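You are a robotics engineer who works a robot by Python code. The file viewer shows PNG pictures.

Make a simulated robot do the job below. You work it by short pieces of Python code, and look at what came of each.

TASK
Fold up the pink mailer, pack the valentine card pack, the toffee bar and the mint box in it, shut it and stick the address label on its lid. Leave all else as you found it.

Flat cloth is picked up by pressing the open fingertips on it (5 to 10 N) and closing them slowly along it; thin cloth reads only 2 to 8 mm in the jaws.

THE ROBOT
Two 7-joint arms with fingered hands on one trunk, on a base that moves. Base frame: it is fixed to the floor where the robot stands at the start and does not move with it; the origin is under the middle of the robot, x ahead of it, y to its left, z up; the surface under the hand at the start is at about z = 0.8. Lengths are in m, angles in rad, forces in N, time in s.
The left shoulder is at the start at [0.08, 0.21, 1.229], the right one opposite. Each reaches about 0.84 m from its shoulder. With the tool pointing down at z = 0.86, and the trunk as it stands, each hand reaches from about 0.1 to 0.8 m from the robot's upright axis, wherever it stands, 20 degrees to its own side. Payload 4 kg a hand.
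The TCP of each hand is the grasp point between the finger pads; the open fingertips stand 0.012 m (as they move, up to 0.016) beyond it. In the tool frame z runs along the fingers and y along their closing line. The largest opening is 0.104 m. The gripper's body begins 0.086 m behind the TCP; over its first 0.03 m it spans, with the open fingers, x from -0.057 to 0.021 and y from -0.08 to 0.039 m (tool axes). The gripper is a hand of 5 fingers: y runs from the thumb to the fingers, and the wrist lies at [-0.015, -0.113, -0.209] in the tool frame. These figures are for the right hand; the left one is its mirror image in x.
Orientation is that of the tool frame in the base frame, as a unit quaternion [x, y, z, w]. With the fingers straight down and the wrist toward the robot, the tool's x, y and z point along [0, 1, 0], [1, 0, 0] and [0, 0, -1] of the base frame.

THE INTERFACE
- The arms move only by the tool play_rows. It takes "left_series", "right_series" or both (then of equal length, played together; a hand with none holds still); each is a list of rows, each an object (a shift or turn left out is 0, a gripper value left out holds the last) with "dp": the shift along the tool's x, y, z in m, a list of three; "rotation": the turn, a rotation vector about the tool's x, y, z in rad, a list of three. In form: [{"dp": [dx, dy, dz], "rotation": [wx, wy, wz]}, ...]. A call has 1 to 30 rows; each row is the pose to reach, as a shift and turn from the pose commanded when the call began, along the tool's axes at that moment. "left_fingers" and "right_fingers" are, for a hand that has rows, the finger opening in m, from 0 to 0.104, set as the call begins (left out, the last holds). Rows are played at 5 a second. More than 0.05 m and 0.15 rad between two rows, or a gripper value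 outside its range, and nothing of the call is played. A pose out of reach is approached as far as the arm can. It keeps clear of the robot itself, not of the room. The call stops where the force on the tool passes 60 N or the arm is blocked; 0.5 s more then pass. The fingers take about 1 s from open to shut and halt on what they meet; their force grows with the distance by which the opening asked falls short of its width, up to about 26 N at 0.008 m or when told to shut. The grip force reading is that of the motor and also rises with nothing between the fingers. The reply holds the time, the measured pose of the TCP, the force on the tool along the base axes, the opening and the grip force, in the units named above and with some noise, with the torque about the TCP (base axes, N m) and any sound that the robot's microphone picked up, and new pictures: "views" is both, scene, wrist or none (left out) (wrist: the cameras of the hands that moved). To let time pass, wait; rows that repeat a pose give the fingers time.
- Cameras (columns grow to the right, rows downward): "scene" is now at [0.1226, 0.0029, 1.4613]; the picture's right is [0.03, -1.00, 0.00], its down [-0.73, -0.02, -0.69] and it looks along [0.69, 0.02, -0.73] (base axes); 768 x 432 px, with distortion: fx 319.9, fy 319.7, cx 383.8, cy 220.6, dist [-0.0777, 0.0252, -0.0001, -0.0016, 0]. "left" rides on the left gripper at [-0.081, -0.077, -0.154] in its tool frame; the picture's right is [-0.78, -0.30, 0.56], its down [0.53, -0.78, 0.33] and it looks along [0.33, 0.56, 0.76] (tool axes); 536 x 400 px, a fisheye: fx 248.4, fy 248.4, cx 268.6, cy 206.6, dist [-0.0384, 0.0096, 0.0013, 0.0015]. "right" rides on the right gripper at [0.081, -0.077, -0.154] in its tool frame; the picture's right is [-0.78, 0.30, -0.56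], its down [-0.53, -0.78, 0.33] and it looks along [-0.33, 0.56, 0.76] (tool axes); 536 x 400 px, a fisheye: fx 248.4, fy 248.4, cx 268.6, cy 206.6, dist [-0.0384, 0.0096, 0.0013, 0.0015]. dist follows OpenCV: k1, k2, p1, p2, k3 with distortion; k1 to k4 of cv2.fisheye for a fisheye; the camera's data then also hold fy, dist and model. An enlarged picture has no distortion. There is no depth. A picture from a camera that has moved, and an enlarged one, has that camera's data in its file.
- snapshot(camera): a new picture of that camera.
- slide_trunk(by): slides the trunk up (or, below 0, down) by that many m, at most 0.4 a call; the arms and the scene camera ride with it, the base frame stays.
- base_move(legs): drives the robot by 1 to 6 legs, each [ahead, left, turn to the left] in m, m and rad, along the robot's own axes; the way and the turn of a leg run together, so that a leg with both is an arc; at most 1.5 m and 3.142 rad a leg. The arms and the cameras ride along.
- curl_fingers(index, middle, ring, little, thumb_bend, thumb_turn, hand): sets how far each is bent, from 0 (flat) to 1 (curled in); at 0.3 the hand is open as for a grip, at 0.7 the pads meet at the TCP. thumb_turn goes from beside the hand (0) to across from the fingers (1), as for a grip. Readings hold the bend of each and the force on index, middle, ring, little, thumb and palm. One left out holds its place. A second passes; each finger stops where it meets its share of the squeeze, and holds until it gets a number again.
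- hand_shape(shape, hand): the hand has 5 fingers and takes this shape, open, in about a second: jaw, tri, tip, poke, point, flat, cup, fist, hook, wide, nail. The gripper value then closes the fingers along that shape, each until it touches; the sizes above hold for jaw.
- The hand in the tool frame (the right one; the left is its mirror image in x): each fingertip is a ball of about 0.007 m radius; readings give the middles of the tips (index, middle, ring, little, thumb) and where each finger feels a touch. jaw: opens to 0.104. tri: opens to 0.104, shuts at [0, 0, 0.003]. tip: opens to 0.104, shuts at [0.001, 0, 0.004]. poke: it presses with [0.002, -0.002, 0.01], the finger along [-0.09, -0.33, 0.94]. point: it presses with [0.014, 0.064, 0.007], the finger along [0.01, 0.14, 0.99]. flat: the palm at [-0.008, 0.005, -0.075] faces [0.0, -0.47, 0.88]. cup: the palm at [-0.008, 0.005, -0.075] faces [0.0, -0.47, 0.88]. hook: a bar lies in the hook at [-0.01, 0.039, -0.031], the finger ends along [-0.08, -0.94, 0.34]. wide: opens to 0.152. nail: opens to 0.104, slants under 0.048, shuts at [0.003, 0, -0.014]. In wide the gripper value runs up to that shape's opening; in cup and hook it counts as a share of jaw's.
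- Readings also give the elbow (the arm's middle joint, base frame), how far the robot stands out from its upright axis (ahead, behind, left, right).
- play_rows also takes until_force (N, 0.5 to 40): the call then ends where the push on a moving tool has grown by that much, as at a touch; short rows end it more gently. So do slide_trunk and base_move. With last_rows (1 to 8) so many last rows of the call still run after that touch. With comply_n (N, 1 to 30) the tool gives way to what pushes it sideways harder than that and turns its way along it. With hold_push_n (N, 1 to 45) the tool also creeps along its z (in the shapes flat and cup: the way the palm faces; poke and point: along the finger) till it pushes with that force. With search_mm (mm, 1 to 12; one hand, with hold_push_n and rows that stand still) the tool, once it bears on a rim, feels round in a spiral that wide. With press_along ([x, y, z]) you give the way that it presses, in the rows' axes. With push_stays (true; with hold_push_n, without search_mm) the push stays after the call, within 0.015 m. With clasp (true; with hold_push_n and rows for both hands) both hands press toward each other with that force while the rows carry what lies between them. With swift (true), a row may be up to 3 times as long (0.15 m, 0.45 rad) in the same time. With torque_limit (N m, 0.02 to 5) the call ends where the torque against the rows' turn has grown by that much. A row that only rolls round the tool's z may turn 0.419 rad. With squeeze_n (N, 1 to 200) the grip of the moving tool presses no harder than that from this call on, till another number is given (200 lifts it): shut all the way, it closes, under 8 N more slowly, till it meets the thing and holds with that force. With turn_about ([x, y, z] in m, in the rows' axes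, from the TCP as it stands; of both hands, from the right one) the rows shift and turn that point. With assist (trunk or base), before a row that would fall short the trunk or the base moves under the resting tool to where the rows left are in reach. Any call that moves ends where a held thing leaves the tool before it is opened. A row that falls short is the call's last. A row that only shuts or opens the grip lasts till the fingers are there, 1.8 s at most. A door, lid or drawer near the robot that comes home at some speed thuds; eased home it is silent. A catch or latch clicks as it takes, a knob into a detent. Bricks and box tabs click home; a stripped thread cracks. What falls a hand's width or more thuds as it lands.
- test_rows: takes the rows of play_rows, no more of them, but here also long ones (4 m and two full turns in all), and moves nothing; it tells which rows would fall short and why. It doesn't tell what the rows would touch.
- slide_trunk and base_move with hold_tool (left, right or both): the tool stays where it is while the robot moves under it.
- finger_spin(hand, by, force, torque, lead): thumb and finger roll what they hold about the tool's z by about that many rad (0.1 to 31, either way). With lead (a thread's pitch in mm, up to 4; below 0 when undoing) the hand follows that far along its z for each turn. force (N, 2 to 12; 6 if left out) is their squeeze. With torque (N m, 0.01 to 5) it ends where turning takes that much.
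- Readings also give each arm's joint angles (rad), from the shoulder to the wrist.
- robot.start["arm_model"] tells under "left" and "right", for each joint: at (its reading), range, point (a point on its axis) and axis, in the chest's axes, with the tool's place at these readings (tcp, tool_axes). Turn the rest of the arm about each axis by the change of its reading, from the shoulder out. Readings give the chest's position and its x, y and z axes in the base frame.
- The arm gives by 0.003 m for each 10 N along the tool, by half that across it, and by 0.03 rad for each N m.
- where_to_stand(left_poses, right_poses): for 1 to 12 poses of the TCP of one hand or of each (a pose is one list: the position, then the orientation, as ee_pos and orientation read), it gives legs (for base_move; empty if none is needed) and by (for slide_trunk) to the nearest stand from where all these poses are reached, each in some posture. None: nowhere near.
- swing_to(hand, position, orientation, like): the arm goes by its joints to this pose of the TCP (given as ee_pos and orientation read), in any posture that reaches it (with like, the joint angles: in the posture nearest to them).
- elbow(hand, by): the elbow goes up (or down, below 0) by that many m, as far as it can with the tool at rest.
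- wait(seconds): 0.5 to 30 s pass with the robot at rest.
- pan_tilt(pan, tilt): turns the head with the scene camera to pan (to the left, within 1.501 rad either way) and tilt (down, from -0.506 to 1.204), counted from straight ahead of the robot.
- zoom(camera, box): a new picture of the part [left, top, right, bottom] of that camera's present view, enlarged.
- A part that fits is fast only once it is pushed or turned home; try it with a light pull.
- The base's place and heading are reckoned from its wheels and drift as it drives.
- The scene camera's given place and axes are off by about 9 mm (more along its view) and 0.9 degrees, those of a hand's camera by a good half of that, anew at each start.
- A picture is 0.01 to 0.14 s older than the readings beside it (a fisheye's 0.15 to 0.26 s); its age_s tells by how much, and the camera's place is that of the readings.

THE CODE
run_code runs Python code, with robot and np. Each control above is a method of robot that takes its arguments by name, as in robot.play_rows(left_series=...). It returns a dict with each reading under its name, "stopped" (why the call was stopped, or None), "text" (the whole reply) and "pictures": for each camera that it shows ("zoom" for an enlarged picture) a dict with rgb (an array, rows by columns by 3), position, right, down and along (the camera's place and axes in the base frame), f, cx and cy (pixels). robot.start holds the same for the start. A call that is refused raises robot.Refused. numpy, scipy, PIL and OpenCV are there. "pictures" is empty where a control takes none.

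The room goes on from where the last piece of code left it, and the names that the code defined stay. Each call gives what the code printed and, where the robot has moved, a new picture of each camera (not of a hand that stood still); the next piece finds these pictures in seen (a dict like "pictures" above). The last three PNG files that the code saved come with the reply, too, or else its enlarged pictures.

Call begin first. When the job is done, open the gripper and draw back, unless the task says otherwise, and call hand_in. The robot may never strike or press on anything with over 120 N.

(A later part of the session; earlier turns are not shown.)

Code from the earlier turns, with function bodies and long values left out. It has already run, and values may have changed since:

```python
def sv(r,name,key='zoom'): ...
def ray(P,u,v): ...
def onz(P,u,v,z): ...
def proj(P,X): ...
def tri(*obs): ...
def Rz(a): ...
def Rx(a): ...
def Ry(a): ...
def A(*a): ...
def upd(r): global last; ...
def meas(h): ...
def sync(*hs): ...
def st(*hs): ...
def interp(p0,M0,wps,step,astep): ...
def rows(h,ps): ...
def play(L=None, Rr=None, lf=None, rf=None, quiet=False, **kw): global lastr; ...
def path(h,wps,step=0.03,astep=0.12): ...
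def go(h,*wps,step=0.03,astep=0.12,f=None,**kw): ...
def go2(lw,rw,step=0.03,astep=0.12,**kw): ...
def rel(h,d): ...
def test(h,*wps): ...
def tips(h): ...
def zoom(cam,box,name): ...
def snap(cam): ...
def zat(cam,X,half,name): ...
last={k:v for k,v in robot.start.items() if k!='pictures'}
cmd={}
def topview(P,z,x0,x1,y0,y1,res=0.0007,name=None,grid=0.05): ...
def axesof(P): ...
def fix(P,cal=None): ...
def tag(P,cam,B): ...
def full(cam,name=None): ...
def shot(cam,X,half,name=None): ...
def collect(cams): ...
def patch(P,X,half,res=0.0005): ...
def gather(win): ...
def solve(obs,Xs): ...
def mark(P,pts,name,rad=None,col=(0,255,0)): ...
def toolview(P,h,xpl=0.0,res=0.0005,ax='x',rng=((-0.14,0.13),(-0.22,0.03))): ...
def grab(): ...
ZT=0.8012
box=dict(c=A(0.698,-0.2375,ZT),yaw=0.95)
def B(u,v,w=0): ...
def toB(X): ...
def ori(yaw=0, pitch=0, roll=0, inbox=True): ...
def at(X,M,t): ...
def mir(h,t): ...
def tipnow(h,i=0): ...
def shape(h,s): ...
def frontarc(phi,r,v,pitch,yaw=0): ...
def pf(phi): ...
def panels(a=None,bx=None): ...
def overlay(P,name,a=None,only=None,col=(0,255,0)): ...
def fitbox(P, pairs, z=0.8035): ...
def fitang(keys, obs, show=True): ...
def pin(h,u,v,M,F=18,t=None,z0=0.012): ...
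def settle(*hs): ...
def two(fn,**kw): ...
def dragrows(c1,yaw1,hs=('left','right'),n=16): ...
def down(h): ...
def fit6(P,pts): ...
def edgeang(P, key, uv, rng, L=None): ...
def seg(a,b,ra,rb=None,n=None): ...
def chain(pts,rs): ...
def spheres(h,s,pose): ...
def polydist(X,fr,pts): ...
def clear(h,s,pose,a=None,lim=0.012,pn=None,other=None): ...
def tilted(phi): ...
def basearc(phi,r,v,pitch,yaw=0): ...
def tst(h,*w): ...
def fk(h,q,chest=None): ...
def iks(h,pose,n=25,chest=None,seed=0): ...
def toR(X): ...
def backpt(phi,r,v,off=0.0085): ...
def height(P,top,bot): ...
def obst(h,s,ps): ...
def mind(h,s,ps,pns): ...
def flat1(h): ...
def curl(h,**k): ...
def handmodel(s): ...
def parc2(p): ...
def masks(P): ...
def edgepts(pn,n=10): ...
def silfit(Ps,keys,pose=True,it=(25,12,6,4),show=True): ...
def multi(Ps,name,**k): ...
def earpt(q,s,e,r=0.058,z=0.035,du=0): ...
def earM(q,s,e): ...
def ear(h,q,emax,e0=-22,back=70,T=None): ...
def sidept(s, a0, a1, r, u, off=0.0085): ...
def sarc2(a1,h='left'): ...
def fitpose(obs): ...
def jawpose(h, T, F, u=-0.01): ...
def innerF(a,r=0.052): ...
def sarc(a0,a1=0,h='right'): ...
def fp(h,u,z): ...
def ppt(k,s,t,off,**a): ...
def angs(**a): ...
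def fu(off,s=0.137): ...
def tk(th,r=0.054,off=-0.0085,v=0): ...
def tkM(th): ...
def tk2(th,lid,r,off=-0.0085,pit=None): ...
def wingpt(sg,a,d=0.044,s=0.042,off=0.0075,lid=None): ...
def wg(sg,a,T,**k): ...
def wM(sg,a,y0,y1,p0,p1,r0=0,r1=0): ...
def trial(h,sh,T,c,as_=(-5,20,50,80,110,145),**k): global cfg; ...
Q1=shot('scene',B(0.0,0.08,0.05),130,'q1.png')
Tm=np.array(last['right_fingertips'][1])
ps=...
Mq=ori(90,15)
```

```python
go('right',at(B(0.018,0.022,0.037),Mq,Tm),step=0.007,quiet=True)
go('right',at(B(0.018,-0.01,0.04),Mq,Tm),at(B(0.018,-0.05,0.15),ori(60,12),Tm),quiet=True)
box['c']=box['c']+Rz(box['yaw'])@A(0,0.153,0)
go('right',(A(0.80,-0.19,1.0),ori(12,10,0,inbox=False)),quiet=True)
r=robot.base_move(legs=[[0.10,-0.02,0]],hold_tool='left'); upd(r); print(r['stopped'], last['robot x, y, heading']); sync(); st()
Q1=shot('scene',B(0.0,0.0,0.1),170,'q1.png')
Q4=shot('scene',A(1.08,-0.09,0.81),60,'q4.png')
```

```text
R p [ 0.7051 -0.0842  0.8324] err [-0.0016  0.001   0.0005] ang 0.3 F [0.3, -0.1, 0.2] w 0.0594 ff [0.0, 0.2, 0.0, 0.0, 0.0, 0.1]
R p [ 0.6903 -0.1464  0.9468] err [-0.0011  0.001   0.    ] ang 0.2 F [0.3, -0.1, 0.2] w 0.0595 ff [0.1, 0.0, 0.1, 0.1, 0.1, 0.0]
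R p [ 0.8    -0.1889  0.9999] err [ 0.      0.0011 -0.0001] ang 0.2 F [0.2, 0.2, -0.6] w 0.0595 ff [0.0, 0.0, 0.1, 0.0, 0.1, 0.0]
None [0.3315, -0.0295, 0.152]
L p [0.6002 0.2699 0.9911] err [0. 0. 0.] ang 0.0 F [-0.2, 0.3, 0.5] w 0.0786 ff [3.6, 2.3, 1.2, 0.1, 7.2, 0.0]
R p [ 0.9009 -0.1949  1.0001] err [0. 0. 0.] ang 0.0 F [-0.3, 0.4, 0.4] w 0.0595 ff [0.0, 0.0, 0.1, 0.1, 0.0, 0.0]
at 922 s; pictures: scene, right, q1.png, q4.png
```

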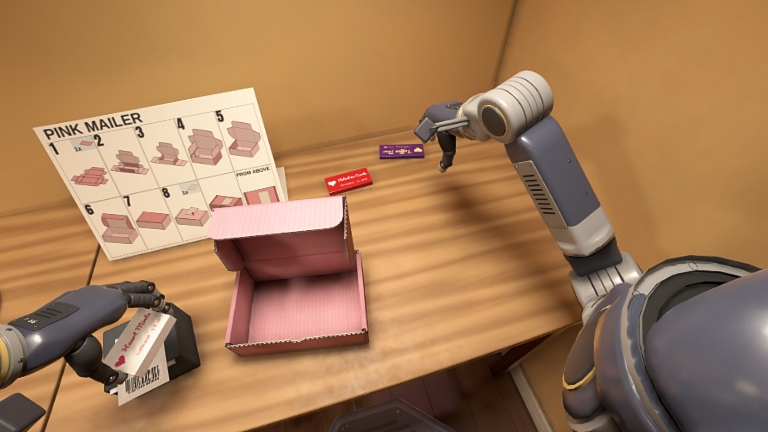

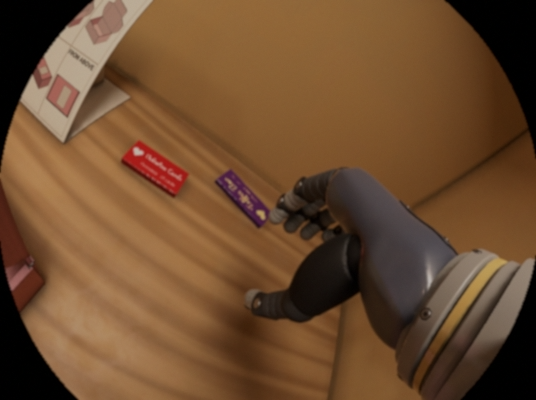

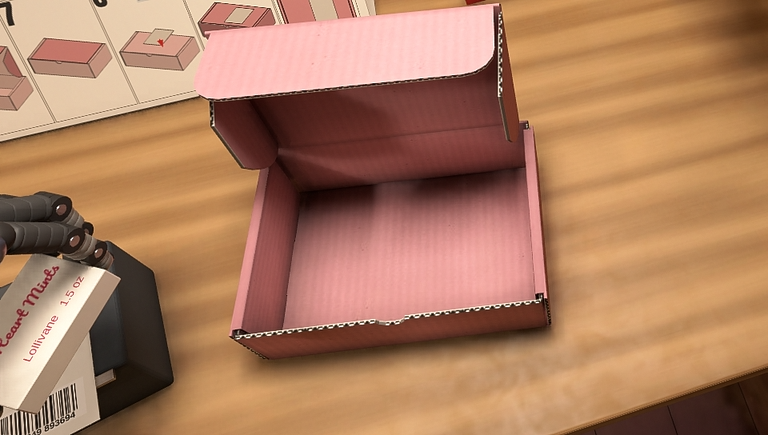

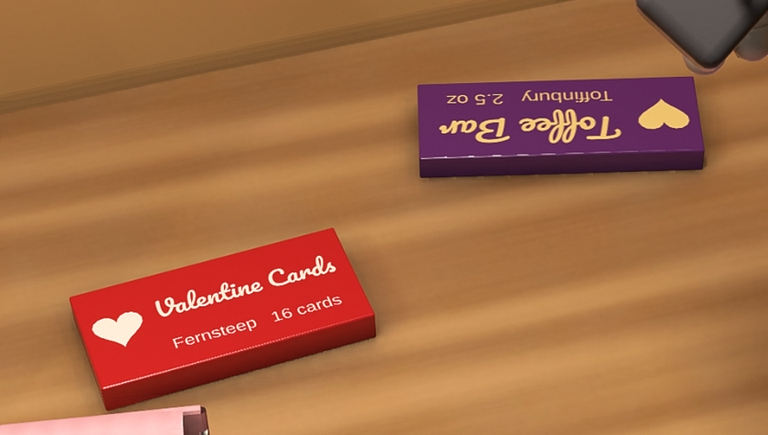

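```python
print(height(Q4,(375,314),(375,336)),height(Q4,(102,389),(107,409)),height(Q4,(704,149),(703,169)),height(Q4,(419,158),(420,178)))
def rect(P,pts,z):
    X=np.array([onz(P,u,v,ZT+z) for u,v in pts]); c=X.mean(0); e=(X[0]-X[1]+X[3]-X[2])/2; f=(X[0]-X[3]+X[1]-X[2])/2
    print(X[:,:2].round(4).tolist(),'c',c.round(4),'L',np.linalg.norm(e).round(4),'W',np.linalg.norm(f).round(4),'yaw',(np.degrees(np.arctan2(e[1],e[0]))-90).round(1),np.degrees(np.arctan2(f[1],f[0])).round(1)); return c
cc=rect(Q4,[(70,297),(333,228),(375,314),(102,389)],0.016)
ct=rect(Q4,[(418,85),(693,77),(704,149),(419,158)],0.015)
print('wall',onz(Q4,0,112,ZT),onz(Q4,500,12,ZT))
fitpose([(Q1,(-0.078,-0.118,0.001),(550,325)),(Q1,(-0.078,0.118,0.001),(268,359)),(Q1,(0.074,0.107,0.0026),(298,193)),(Q1,(0.079,-0.113,0.075),(526,124)),(Q1,(-0.079,0,0.0748),(391,319))])
overlay(Q1,'o.png')
P=shot('right',A(1.08,-0.09,0.81),90); topview(P,ZT+0.0155,0.98,1.26,-0.26,0.08,res=0.0005,name='t1.png',grid=0.02)
```

```text
(array([ 1.0211, -0.08  ,  0.8012]), np.float64(0.012858150480399622)) (array([0.9968, 0.031 , 0.8012]), np.float64(0.011984119469966359)) (array([ 1.1005, -0.2342,  0.8012]), np.float64(0.011422669953970233)) (array([ 1.1132, -0.11  ,  0.8012]), np.float64(0.01153612389061287))
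[[1.0458, 0.0422], [1.0703, -0.0683], [1.018, -0.0803], [0.993, 0.0307]] c [ 1.0318 -0.0189  0.8172] L 0.1135 W 0.0539 yaw 12.6 12.6
[[1.1574, -0.115], [1.1444, -0.2376], [1.0967, -0.2326], [1.1093, -0.1095]] c [ 1.127  -0.1737  0.8162] L 0.1235 W 0.0482 yaw -6.0 -6.3
wall [1.1854 0.0741 0.8012] [ 1.2224 -0.1618  0.8012]
{'c': array([0.6987, 0.0888, 0.8012]), 'yaw': np.float64(-0.5492483232943282)} d [ 0.0034  0.0064 -2.1332] res [-0.  -0.2 -0.5  2.5  4.7  0.1 -2.  -0.5 -1.6 -1.5]
at 922 s; pictures: o.png, t1.png
```

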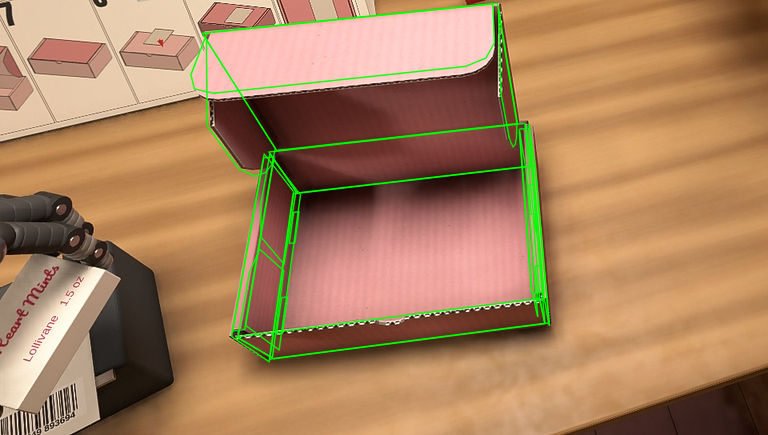

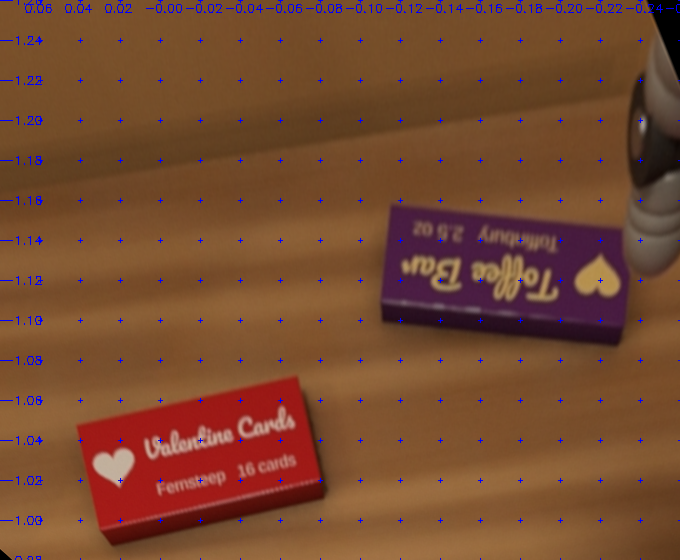

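```python
cc=A(1.0345,-0.0185,ZT); Mc=ori(12.6,0,0,inbox=False)
ct=A(1.130,-0.1735,ZT); Mt=ori(-6,0,0,inbox=False)
gc=cc-Mc@A(-0.003,0,0)
tst('right',(gc+[0,0,0.12],Mc),(gc+[0,0,0.012],Mc),(ct+[0,0,0.1],Mt),(ct+[0,0,0.012],Mt))
go('right',(gc+[0,-0.03,0.15],Mc),(gc+[0,0,0.07],Mc),f=0.08,quiet=True)
def armgap(h='right'):
    p,M=meas(h); sg=1 if h=='left' else -1; w=p+M@A(sg*0.015,-0.113,-0.209); e=np.array(last[h+'_elbow'])
    pts=np.vstack([panels()[k][1] for k in ('lid','tuck','wr','wl')])
    t=np.clip((pts-w)@(e-w)/((e-w)@(e-w)),0,1); d=np.linalg.norm(pts-(w+t[:,None]*(e-w)),axis=1).min()
    print('wrist',w.round(3),'elbow',e,'axis gap',round(d,3))
armgap()
P=shot('right',cc,90); topview(P,ZT+0.0125,0.97,1.10,-0.10,0.06,res=0.0003,name='t1.png',grid=0.02)
```

```text
every row is in reach
R p [ 1.0317 -0.0136  0.8727] err [-0.0021  0.002   0.0015] ang 0.2 F [-0.1, 0.4, 0.0] w 0.0809 ff [0.1, 0.0, 0.0, 0.1, 0.0, 0.0]
wrist [ 0.924 -0.052  1.081] elbow [ 0.6988 -0.2501  1.0394] axis gap 0.122
at 925 s; pictures: scene, right, t1.png
```

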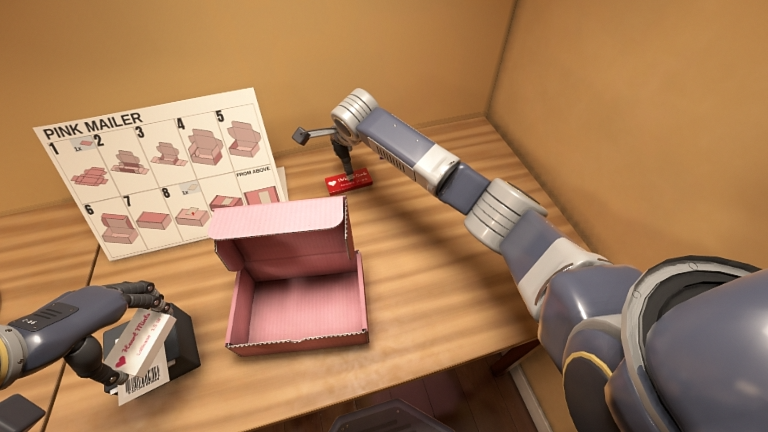

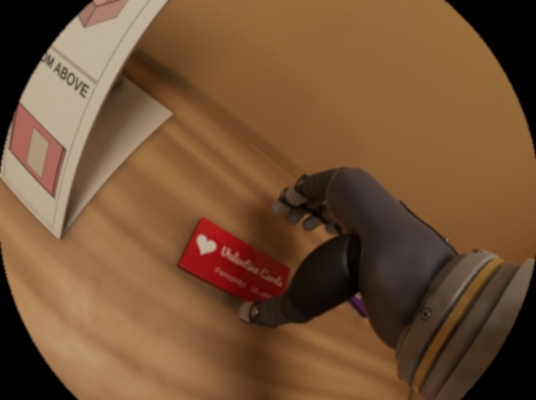

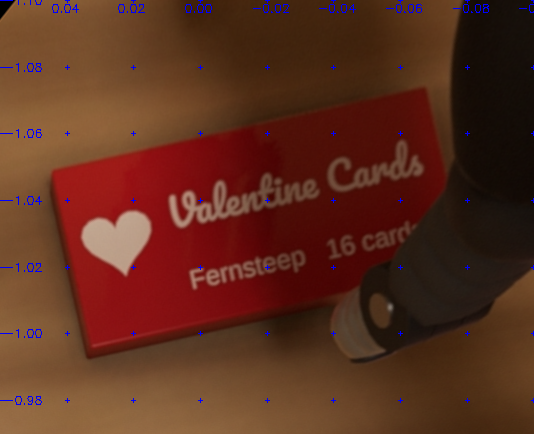

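```python
def grab(h,c,M,w,sq=9,xo=-0.003):
    g=c-M@A(xo,0,0)
    go(h,(g+[0,0,0.03],M),step=0.012,quiet=True)
    e=meas(h)[0]-cmd[h][0]; g=g-A(e[0],e[1],0)
    go(h,(g+[0,0,0.004],M),step=0.003,until_force=2.5,quiet=True)
    zc=meas(h)[0][2]; print('touch z',round(zc-ZT,4),[np.round(t[2]-ZT,4) for t in tips(h)])
    g[2]=zc+0.0008-e[2]
    go(h,(g,M),quiet=True)
    k={'L':[cmd[h]]*8,'lf':w} if h=='left' else {'Rr':[cmd[h]]*8,'rf':w}
    play(**k,squeeze_n=sq); st(h); print('z',round(meas(h)[0][2]-ZT,4),[np.round(t[2]-ZT,4) for t in tips(h)])
    zg=meas(h)[0][2]-ZT
    go(h,rel(h,[0,0,0.025]),step=0.005)
    return zg
cc=A(1.035,-0.0173,ZT)
zg=grab('right',cc,ori(12.6,-1,0,inbox=False),0.035); armgap()
P=shot('right',meas('right')[0],90,'q2.png')
```

```text
R p [ 1.0328 -0.0141  0.8311] err [-0.0015  0.0003 -0.0001] ang 0.1 F [0.2, -1.0, -1.1] w 0.0809 ff [0.0, 0.0, 0.0, 0.0, 0.0, 0.1]
STOPPED stopped in row 9 (right hand): the force on the tool changed by as much as was asked; the commanded pose now lies on the row's line, as far along as the tool got
R p [ 1.0349 -0.0144  0.8127] err [0. 0. 0.] ang 0.0 F [-0.1, 0.6, 0.7] w 0.0806 ff [0.1, 0.5, 0.0, 0.1, 0.0, 0.1]
touch z 0.0115 [np.float64(0.0069), np.float64(0.0068), np.float64(0.0106), np.float64(0.0256), np.float64(0.0094)]
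R p [ 1.0351 -0.0151  0.8136] err [-0.0008 -0.0005 -0.    ] ang 0.3 F [0.6, 0.3, 0.9] w 0.0807 ff [0.0, 0.2, 0.1, 0.1, 0.0, 0.1]
>> left_mean force: [-0.13, 0.17, -0.39] | left_touch: [[-0.0059, 0.041, 0.0045], [0.0113, 0.0407, 0.0035], [0.0267, 0.0407, 0.0004], -, [-0.0002, -0.0391, 0.001]] | right_mean force: [0.04, 0.05, 0.2] | right_touch: [[0.0066, 0.0255, 0.004], [-0.0111, 0.0256, 0.0037], [-0.0268, 0.0249, -0.0001], -, [-0.001, -0.0295, 0.0036]]
R p [ 1.0349 -0.0154  0.8136] err [-0.001  -0.0008 -0.    ] ang 0.3 F [0.3, 0.2, -0.2] w 0.048 ff [5.3, 3.0, 1.0, 0.0, 9.1, 0.1]
z 0.0124 [np.float64(0.0074), np.float64(0.0075), np.float64(0.0118), np.float64(0.0242), np.float64(0.0095)]
>> left_touch: [[-0.0056, 0.0407, 0.0042], [0.0112, 0.0413, 0.0037], [0.0272, 0.0409, 0.0007], -, [-0.0003, -0.0385, 0.0019]] | right_touch: [[0.006, 0.0261, 0.0034], [-0.0101, 0.0248, 0.0036], [-0.0273, 0.0248, 0.0002], -, [-0.0002, -0.0292, 0.0035]]
R p [ 1.0357 -0.0139  0.8381] err [-0.0002  0.0007 -0.0005] ang 0.2 F [-0.2, 0.5, -0.1] w 0.0481 ff [5.1, 3.0, 1.1, 0.1, 9.1, 0.0]
wrist [ 0.932 -0.053  1.049] elbow [ 0.6963 -0.2405  1.0336] axis gap 0.117
at 933 s; pictures: scene, right, q2.png
```

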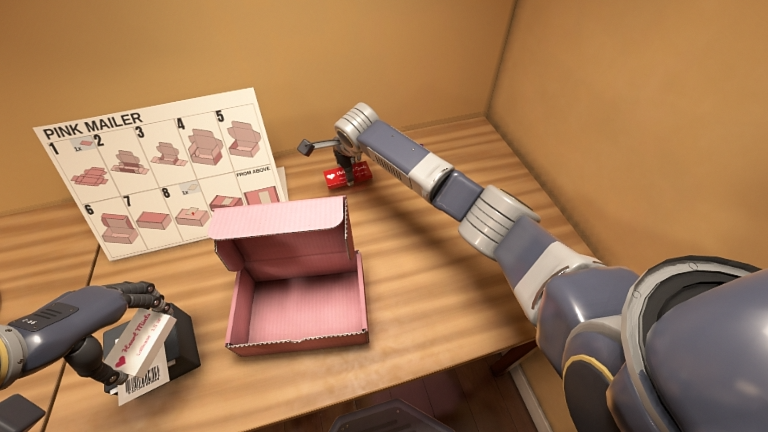

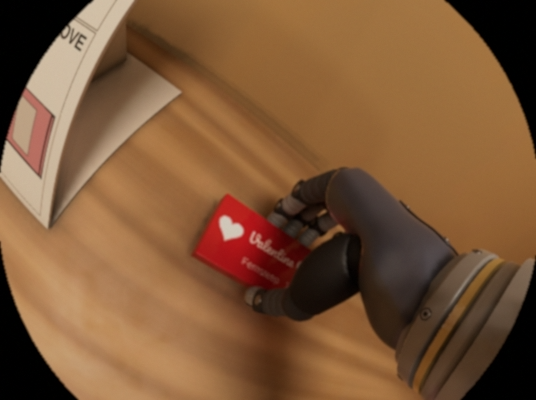

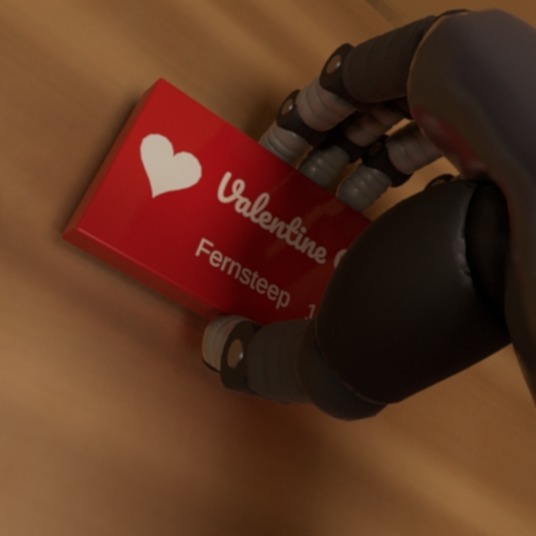

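```python
go('left',(A(0.57,0.36,1.02),ori(-25,0,0,inbox=False)),quiet=True)
Mi=ori(0,-1)
def inpath(zb,u=0.003,v=0.0):
    return [(B(-0.035,v,0.125),ori(0,8)),(B(-0.026,v,0.095),ori(0,5)),(B(-0.008,v,0.07),ori(0,2)),(B(u,v,zb+0.012),Mi)]
W=[(A(1.0,-0.09,0.93),ori(10,0,0,inbox=False)),(A(0.85,-0.17,0.94),ori(10,0,0,inbox=False)),(A(0.68,-0.13,0.94),ori(8,8))]+inpath(0.015)
for w in path('right',W,step=0.02):
    c=clear('right',0.054,w,lim=0.015)
    if c: print(toB(w[0]),c)
print(clear('right',0.068,(B(0.003,0,0.015),Mi),lim=0.02))
tst('right',*W)
```

```text
L p [0.5703 0.359  1.0199] err [ 0.0003 -0.001  -0.0001] ang 0.1 F [-0.4, 0.3, -0.5] w 0.0781 ff [3.4, 2.4, 1.3, 0.0, 7.1, 0.0]
[-0.0242 -0.1277  0.1331] index/wr:7
[-0.0258 -0.1095  0.1319] index/wr:1 others/wr:7
[-0.0273 -0.0912  0.1307] others/wr:1 index/wr:14
[-0.0289 -0.073   0.1296] others/wr:3
[-0.0304 -0.0547  0.1284] others/wr:5
[-0.026  0.     0.095] thumb/f:14
[0.003 0.    0.027] index/base:13 others/base:13 thumb/base:15
index/base:1 others/base:1 others/table:3 thumb/base:3 index/table:4 thumb/table:5 index/b:15 others/b:15
right hand would fall short: row 3 (row 3: the arm would meet the robot's body; short by 0.02 m and 0.017 rad; another posture of the arm reaches the last pose; with assist the robot looks for a place from which the rows are in reach)
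at 935 s; pictures: scene, left
```

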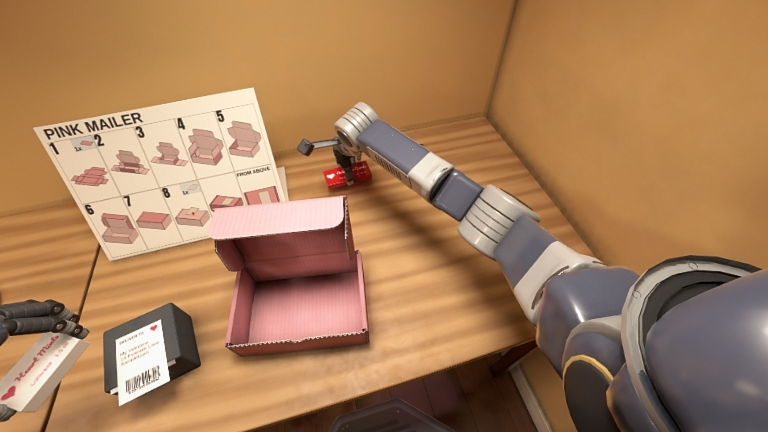

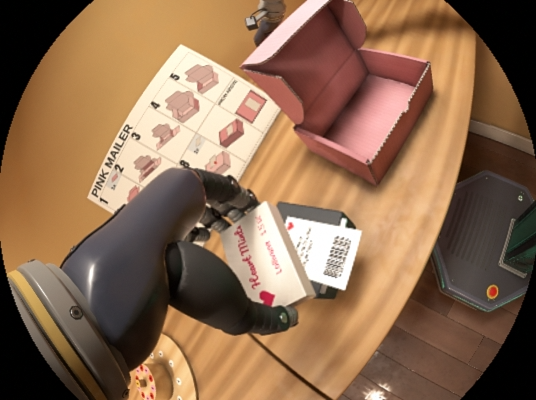

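```python
go('right',W[0],(A(0.84,-0.17,0.94),ori(10,0,0,inbox=False)),quiet=True)
r=robot.base_move(legs=[[-0.15,0.03,0]]); upd(r); print(r['stopped'], last['robot x, y, heading']); sync(); st()
Q1=shot('scene',B(0.0,0.0,0.1),140,'q1.png'); overlay(Q1,'o.png')
W=[(B(-0.06,-0.2,0.135),ori(3,4)),(B(-0.06,-0.05,0.135),ori(0,8))]+inpath(0.015)
for w in path('right',W,step=0.02):
    c=clear('right',0.054,w,lim=0.015)
    if c: print(toB(w[0]),c)
tst('right',*W)
```

```text
R p [ 0.84   -0.1703  0.9413] err [ 0.     -0.0003  0.0013] ang 0.7 F [-0.1, 0.7, 0.0] w 0.048 ff [4.8, 3.2, 0.4, 0.1, 8.5, 0.1]
None [0.1761, -0.0194, 0.153]
L p [0.4186 0.3652 1.0206] err [0. 0. 0.] ang 0.0 F [-1.4, -0.4, -1.2] w 0.0758 ff [3.1, 2.3, 2.1, 0.1, 7.6, 0.0]
R p [ 0.6884 -0.1657  0.9408] err [0. 0. 0.] ang 0.0 F [-0.4, 0.6, -0.5] w 0.048 ff [4.8, 3.5, 0.7, 0.0, 8.9, 0.1]
[-0.026  0.     0.095] thumb/f:14
[0.003 0.    0.027] index/base:13 others/base:13 thumb/base:15
every row is in reach
at 940 s; pictures: scene, right, left, q1.png, o.png
```

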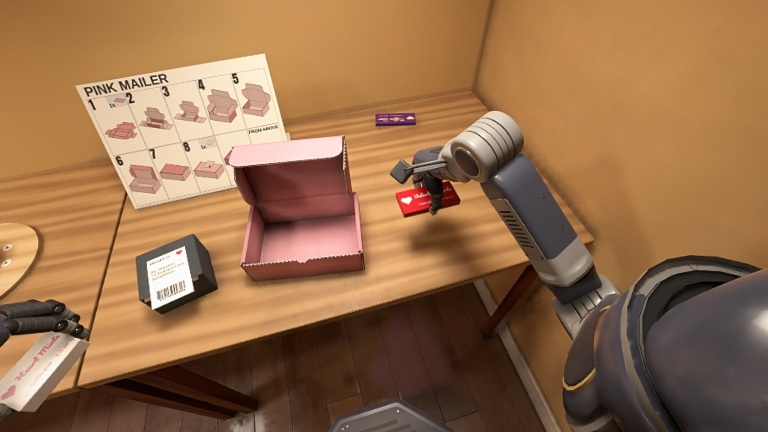

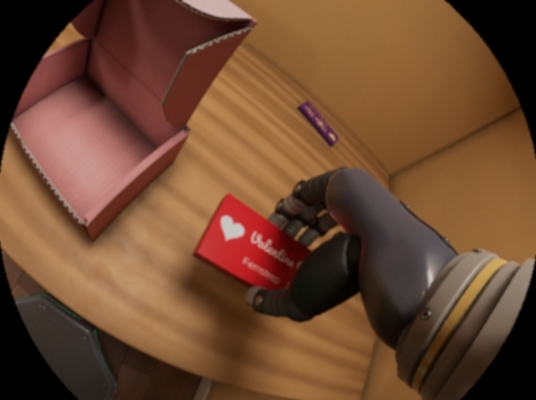

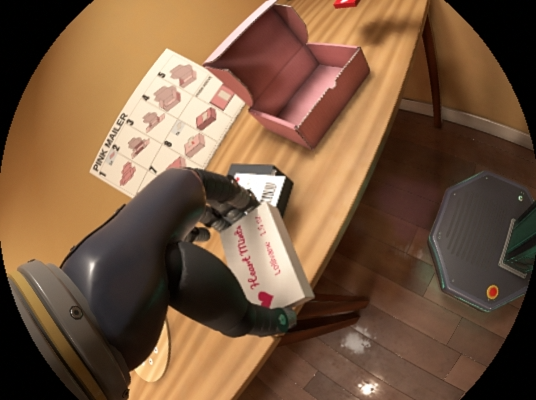

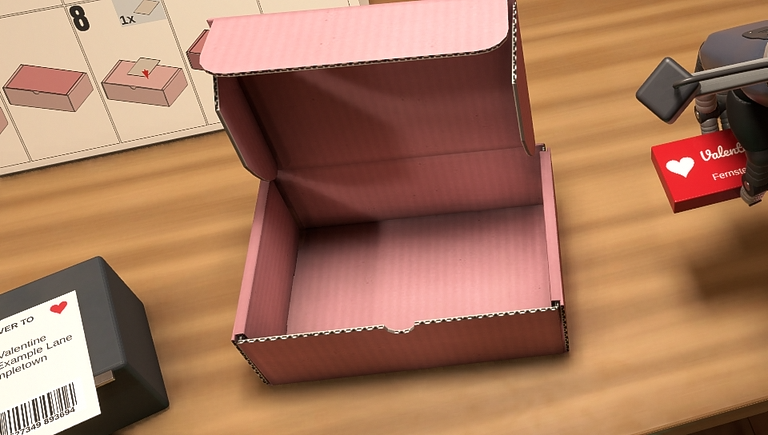

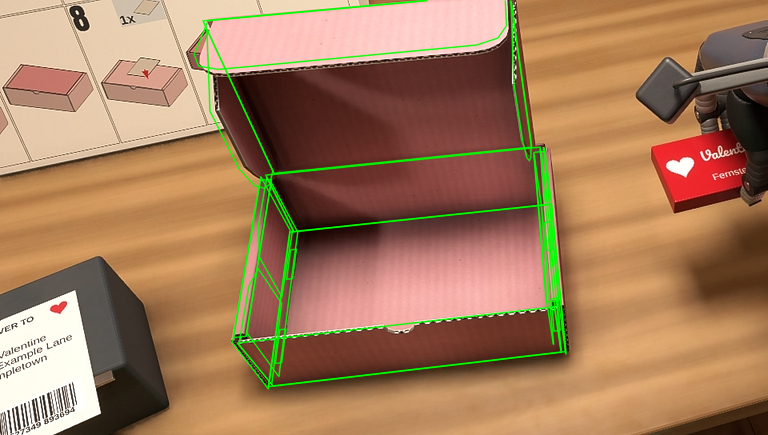

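```python
fitpose([(Q1,(-0.078,-0.118,0.001),(568,351)),(Q1,(-0.078,0.118,0.001),(268,383)),(Q1,(0.074,0.107,0.0026),(299,229)),(Q1,(0.079,-0.113,0.075),(544,146)),(Q1,(-0.079,0,0.0748),(401,326))])
W=[(B(-0.06,-0.2,0.135),ori(3,4)),(B(-0.06,-0.05,0.135),ori(0,8))]+inpath(0.015)
go('right',*W[:3],step=0.025,quiet=True); go('right',*W[3:],step=0.01)
go('right',(B(0.003,0,0.008),Mi),step=0.003,until_force=2.0); print(toB(meas('right')[0]))
play(Rr=[cmd['right']]*6,rf=0.068); st('right')
go('right',*[w for w in inpath(0.015)[::-1]],step=0.012,quiet=True)
P=shot('right',B(0,0,0.01),90,'q2.png')
```

```text
{'c': array([0.7003, 0.087 , 0.8012]), 'yaw': np.float64(-0.8745014463115879)} d [ 0.0016 -0.0018 -0.3253] res [ 0.2  1.2  0.7  2.9  3.8  0.  -2.5  0.  -1.7 -3.4]
R p [0.6651 0.0873 0.926 ] err [-0.0002 -0.0002 -0.0002] ang 0.0 F [0.2, 1.1, 0.0] w 0.048 ff [4.8, 3.4, 0.8, 0.0, 8.9, 0.0]
>> left_touch: [[-0.0058, 0.0405, 0.0044], [0.0111, 0.0416, 0.0033], [0.0267, 0.0409, -0.0004], -, [0.0007, -0.0387, 0.0028]] | right_touch: [[0.0053, 0.0259, 0.004], [-0.0115, 0.0252, 0.0041], [-0.028, 0.0248, -0.0007], -, [-0.0005, -0.0287, 0.0032]]
R p [0.703  0.0857 0.8296] err [-0.0003 -0.0012  0.0014] ang 0.3 F [-0.4, 1.1, 0.4] w 0.048 ff [4.7, 3.4, 0.6, 0.1, 8.9, 0.0]
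>> left_touch: [[-0.0056, 0.0405, 0.0042], [0.0108, 0.0412, 0.0032], [0.0271, 0.0415, -0.0001], -, [0.0, -0.0383, 0.0028]] | right_touch: [[0.0062, 0.0257, 0.0046], [-0.0112, 0.0244, 0.0044], [-0.0272, 0.0248, 0.0006], -, [0.0005, -0.0297, 0.0023]] | stopped in row 7 (right hand): the force on the tool changed by as much as was asked; the commanded pose now lies on the row's line, as far along as the tool got
STOPPED stopped in row 7 (right hand): the force on the tool changed by as much as was asked; the commanded pose now lies on the row's line, as far along as the tool got
R p [0.7026 0.0868 0.8159] err [0. 0. 0.] ang 0.0 F [0.1, -0.8, 0.0] w 0.0474 ff [4.5, 3.5, 1.3, 0.0, 9.0, 0.0]
[ 0.0023 -0.0001  0.0147]
>> left_mean force: [0.04, -0.08, -0.4] | left_touch: [[-0.0061, 0.0406, 0.0043], [0.0109, 0.0409, 0.0035], [0.0268, 0.041, 0.0004], -, [0.0012, -0.0391, 0.0029]] | right_mean force: [0.16, -0.1, 0.03]
R p [0.7025 0.087  0.8156] err [-0.0001  0.0002 -0.0003] ang 0.2 F [-0.2, 0.5, 0.7] w 0.0681 ff [0.1, 0.1, 0.1, 0.0, 0.0, 0.1]
R p [0.6659 0.0888 0.927 ] err [0.0006 0.0013 0.0008] ang 0.5 F [0.3, 0.3, 0.3] w 0.0681 ff [0.0, 0.0, 0.0, 0.0, 0.0, 0.1]
at 953 s; pictures: scene, right, left, q2.png
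```

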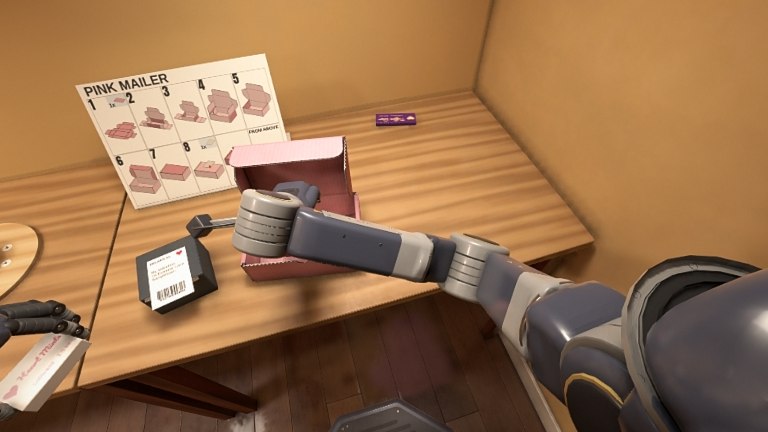

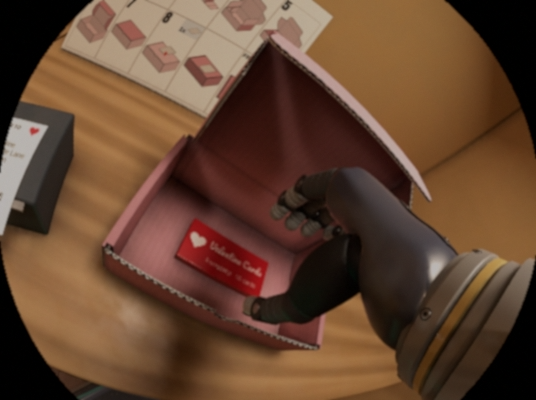

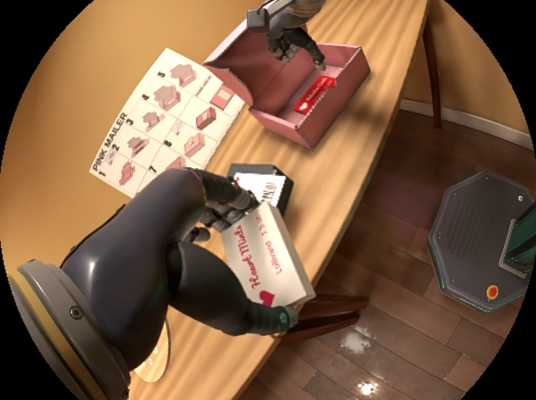

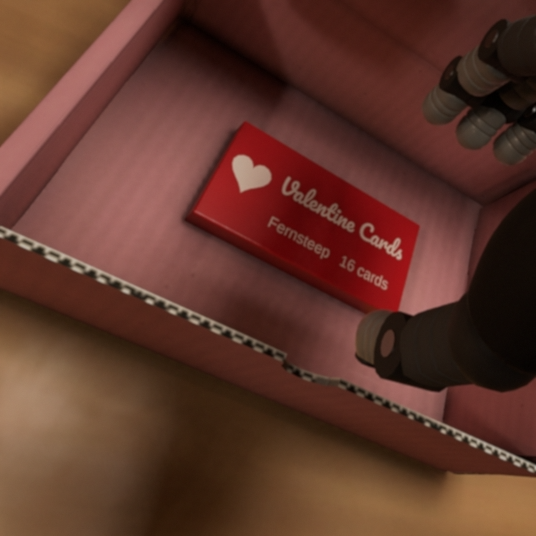

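```python
go('right',(B(-0.065,-0.02,0.135),ori(0,8)),(B(-0.065,-0.2,0.135),ori(3,4)),(A(0.80,-0.17,0.94),ori(-6,0,0,inbox=False)),quiet=True)
r=robot.base_move(legs=[[0.155,-0.03,0]]); upd(r); print(r['stopped'], last['robot x, y, heading']); sync(); st()
Mt=ori(-6,-1,0,inbox=False)
tst('right',(ct+[0,0,0.07],Mt),(ct+[0,0,0.01],Mt))
go('right',(ct+[-0.05,0,0.11],Mt),(ct+[0,0.003,0.07],Mt),f=0.074,quiet=True); armgap()
P=shot('right',ct,90); topview(P,ZT+0.0115,1.07,1.24,-0.26,-0.09,res=0.0003,name='t1.png',grid=0.02)
```

```text
R p [ 0.8003 -0.17    0.94  ] err [0.0003 0.     0.    ] ang 0.2 F [-0.1, 0.5, -0.3] w 0.0681 ff [0.0, 0.0, 0.0, 0.0, 0.0, 0.0]
None [0.3423, -0.0272, 0.146]
L p [0.5789 0.3586 1.0204] err [0. 0. 0.] ang 0.0 F [0.3, 0.4, -0.9] w 0.0772 ff [3.4, 2.4, 1.2, 0.1, 6.9, 0.0]
R p [ 0.9577 -0.1777  0.9404] err [0. 0. 0.] ang 0.0 F [-1.0, 0.2, -0.4] w 0.0681 ff [0.0, 0.0, 0.1, 0.0, 0.0, 0.0]
every row is in reach
R p [ 1.1299 -0.1722  0.8723] err [-0.0001 -0.0017  0.0011] ang 0.3 F [0.1, 0.3, -0.1] w 0.0732 ff [0.1, 0.0, 0.1, 0.0, 0.0, 0.1]
wrist [ 1.021 -0.176  1.084] elbow [ 0.7265 -0.2478  1.0868] axis gap 0.214
at 960 s; pictures: scene, right, left, t1.png
```

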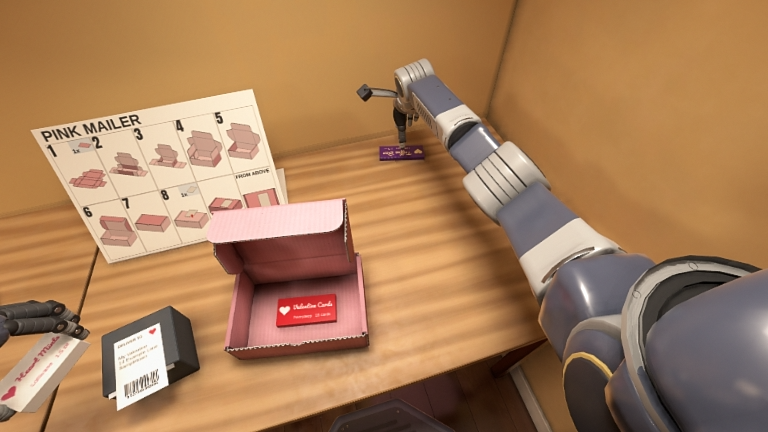

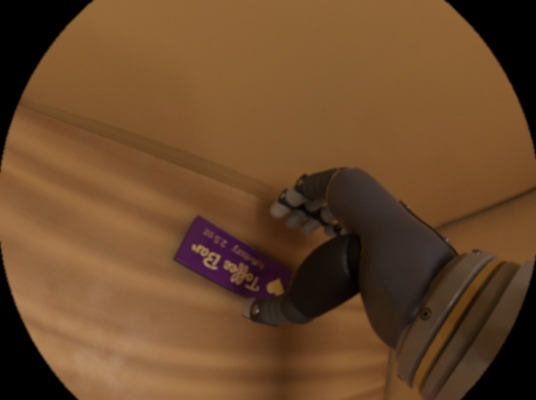

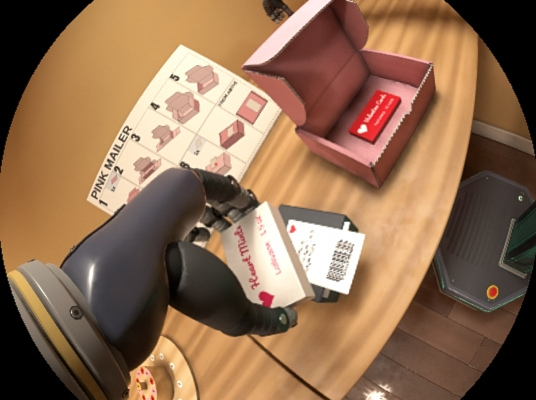

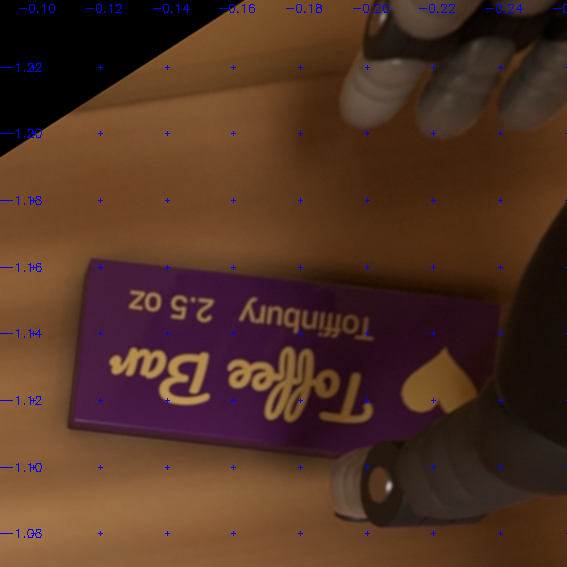

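```python
ct=A(1.1316,-0.176,ZT)
zg=grab('right',ct,ori(-6.4,-1,0,inbox=False),0.03,sq=10)
assert last['right_width']>0.038
P=shot('right',meas('right')[0],90,'q2.png')
go('right',(A(1.09,-0.17,0.9),ori(-4,0,0,inbox=False)),(A(0.85,-0.17,0.94),ori(3,0,0,inbox=False)),quiet=True)
r=robot.base_move(legs=[[-0.15,0.03,0]]); upd(r); print(r['stopped'], last['robot x, y, heading']); sync(); st()
Q1=shot('scene',B(0.0,0.0,0.1),140,'q1.png'); overlay(Q1,'o.png')
```

```text
R p [ 1.1309 -0.1737  0.8298] err [-0.001  -0.0007 -0.0014] ang 0.1 F [0.1, 0.5, 0.1] w 0.0732 ff [0.0, 0.0, 0.0, 0.0, 0.0, 0.0]
R p [ 1.1319 -0.1732  0.8133] err [-0.0011 -0.0009  0.0081] ang 0.3 F [-0.4, 0.3, 1.2] w 0.0735 ff [0.1, 1.6, 0.0, 0.1, 0.0, 0.0]
touch z 0.0121 [np.float64(0.0083), np.float64(0.0066), np.float64(0.0118), np.float64(0.0255), np.float64(0.0089)]
R p [ 1.1313 -0.1736  0.821 ] err [-0.0017 -0.0013  0.0055] ang 0.2 F [0.9, -0.7, -0.3] w 0.0738 ff [0.0, 0.0, 0.1, 0.0, 0.0, 0.1]
>> left_mean force: [0.07, -0.07, -0.44] | left_touch: [[-0.0059, 0.0411, 0.0046], [0.0121, 0.0413, 0.0041], [0.0265, 0.041, -0.0001], -, [-0.0004, -0.0397, 0.0031]] | right_mean force: [-0.41, 0.05, 1.72] | right_touch: [[0.0089, 0.0239, 0.0112], [-0.0127, 0.0231, 0.0113], -, -, [-0.0047, -0.0269, 0.0109]]
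R p [ 1.1321 -0.1729  0.8232] err [-0.0009 -0.0006  0.0077] ang 0.3 F [-1.7, 0.4, 2.6] w 0.0323 ff [4.8, 3.5, 0.0, 0.0, 6.8, 0.0]
z 0.022 [np.float64(0.0176), np.float64(0.0185), np.float64(0.0205), np.float64(0.0338), np.float64(0.019)]
>> left_touch: [[-0.0055, 0.0409, 0.0056], [0.0109, 0.0411, 0.0035], [0.0275, 0.0412, 0.0001], -, [0.0003, -0.0378, 0.003]] | right_touch: [[0.0099, 0.024, 0.0117], [-0.0138, 0.0246, 0.0121], -, -, [-0.0057, -0.0263, 0.0108]]
R p [ 1.1307 -0.1737  0.8459] err [-0.0023 -0.0014  0.0054] ang 0.2 F [-0.8, -0.4, -1.3] w 0.0326 ff [2.8, 3.0, 0.0, 0.1, 5.4, 0.0]
Traceback (most recent call last):
  File "code169", line 3, in <module>
    assert last['right_width']>0.038
           ^^^^^^^^^^^^^^^^^^^^^^^^^
AssertionError
at 968 s; pictures: scene, right
```

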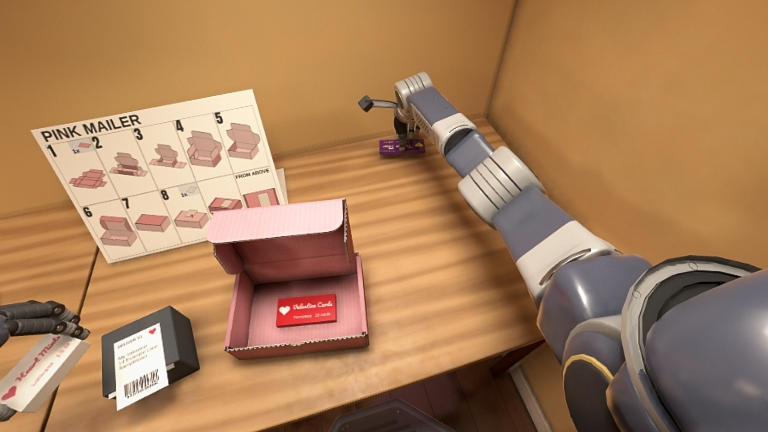

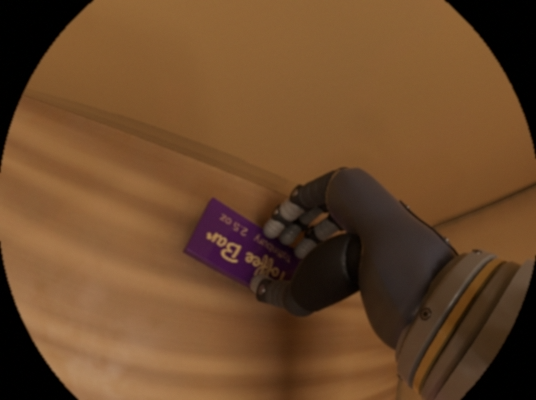

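```python
sync()
go('right',rel('right',[0,0,-0.021]),step=0.004); print(meas('right')[0][2]-ZT)
play(Rr=[cmd['right']]*6,rf=0.074); st('right'); sync()
P=shot('right',ct,90); topview(P,ZT+0.0115,1.07,1.24,-0.26,-0.09,res=0.0003,name='t1.png',grid=0.02)
print([np.round(t-A(0,0,ZT),4) for t in tips('right')])
```

```text
>> left_touch: [[-0.0067, 0.0422, 0.0053], [0.0108, 0.0407, 0.004], [0.0273, 0.0408, -0.0001], -, [-0.0002, -0.0392, 0.003]] | right_touch: [[0.0103, 0.0239, 0.0114], [-0.0147, 0.0243, 0.0114], -, -, [-0.0061, -0.0257, 0.0112]]
R p [ 1.1327 -0.1727  0.8254] err [0.002  0.001  0.0005] ang 0.1 F [-0.2, 0.6, -0.6] w 0.0335 ff [3.6, 3.4, 0.0, 0.0, 6.7, 0.0]
0.0242
>> left_mean force: [-0.01, 0.14, -0.71] | left_touch: [[-0.0063, 0.0408, 0.0042], [0.0106, 0.0408, 0.0033], [0.0272, 0.0407, 0.0011], -, [0.0001, -0.0385, 0.0036]] | right_mean force: [0.02, 0.03, -0.03]
R p [ 1.1324 -0.1727  0.8254] err [0.0017 0.001  0.0005] ang 0.0 F [-0.5, -0.1, -0.2] w 0.0738 ff [0.1, 0.0, 0.1, 0.0, 0.0, 0.0]
[array([ 1.1764, -0.1717,  0.0196]), array([ 1.1755, -0.1886,  0.0191]), array([ 1.1731, -0.2051,  0.0225]), array([ 1.1703, -0.2195,  0.0354]), array([ 1.0881, -0.1668,  0.0216])]
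at 973 s; pictures: scene, right, t1.png
```

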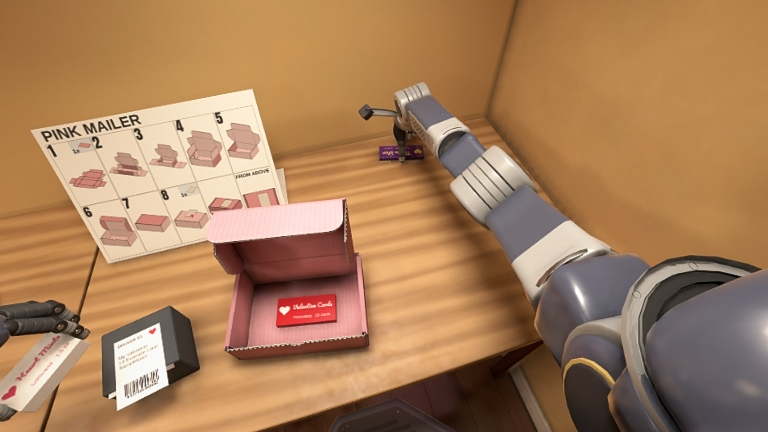

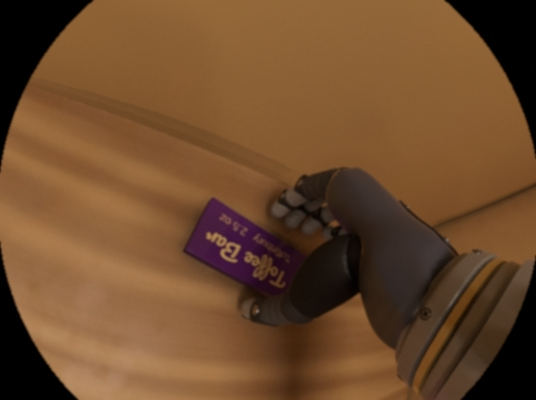

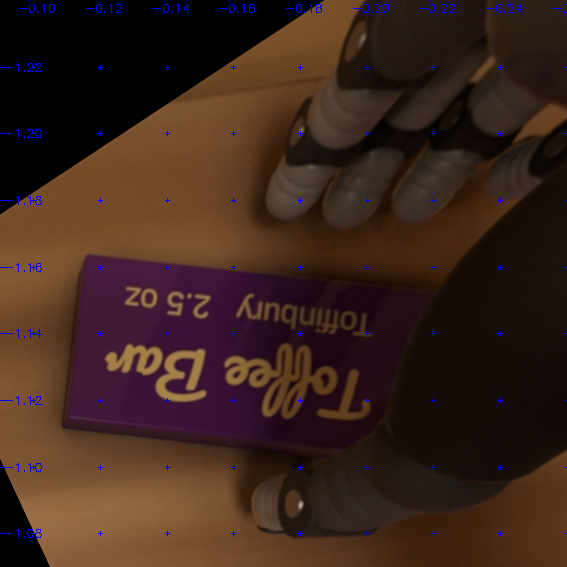

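```python
go('right',rel('right',[0,0,0.0124-(meas('right')[0][2]-ZT)-0.0005]),step=0.003); print(meas('right')[0][2]-ZT,[np.round(t[2]-ZT,4) for t in tips('right')])
assert meas('right')[0][2]-ZT<0.0138
play(Rr=[cmd['right']]*8,rf=0.03,squeeze_n=10); st('right')
assert last['right_width']>0.038
go('right',rel('right',[0,0,0.025]),step=0.005)
P=shot('right',meas('right')[0],90,'q2.png')
```

```text
>> left_touch: [[-0.0059, 0.0412, 0.0042], [0.0116, 0.0407, 0.004], [0.0266, 0.0406, 0.0008], -, [0.0012, -0.0387, 0.0034]]
R p [ 1.1303 -0.1739  0.8125] err [-0.0021 -0.0012 -0.0006] ang 0.0 F [0.6, 1.1, -0.2] w 0.0739 ff [0.1, 0.1, 0.0, 0.0, 0.1, 0.0]
0.011299999999999977 [np.float64(0.0067), np.float64(0.0073), np.float64(0.0096), np.float64(0.023), np.float64(0.0087)]
>> left_mean force: [0.03, -0.17, -0.37] | left_touch: [[-0.0066, 0.0414, 0.004], [0.0111, 0.0403, 0.0035], [0.0271, 0.0403, 0.0009], -, [-0.0003, -0.0387, 0.0027]] | right_mean force: [0.06, -0.01, 0.02] | right_touch: [[0.0058, 0.024, 0.0039], [-0.0106, 0.0233, 0.0042], [-0.0272, 0.0223, 0.0018], -, [0.0001, -0.026, 0.002]]
R p [ 1.1306 -0.1739  0.8127] err [-0.0018 -0.0012 -0.0004] ang 0.0 F [-1.0, 0.9, -0.4] w 0.0437 ff [5.1, 3.4, 1.2, 0.0, 9.6, 0.0]
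>> left_touch: [[-0.0055, 0.0409, 0.0046], [0.0112, 0.0413, 0.0034], [0.026, 0.0412, 0.0011], -, [-0.0002, -0.0393, 0.0023]] | right_touch: [[0.0061, 0.0238, 0.0035], [-0.0109, 0.0228, 0.004], [-0.0266, 0.0227, 0.0008], -, [-0.0004, -0.0258, 0.0031]]
R p [ 1.1304 -0.1734  0.8378] err [-0.002  -0.0007 -0.0003] ang 0.0 F [0.6, 0.9, -1.3] w 0.0434 ff [5.0, 3.3, 1.3, 0.0, 9.5, 0.1]
at 979 s; pictures: scene, right, left, q2.png
```

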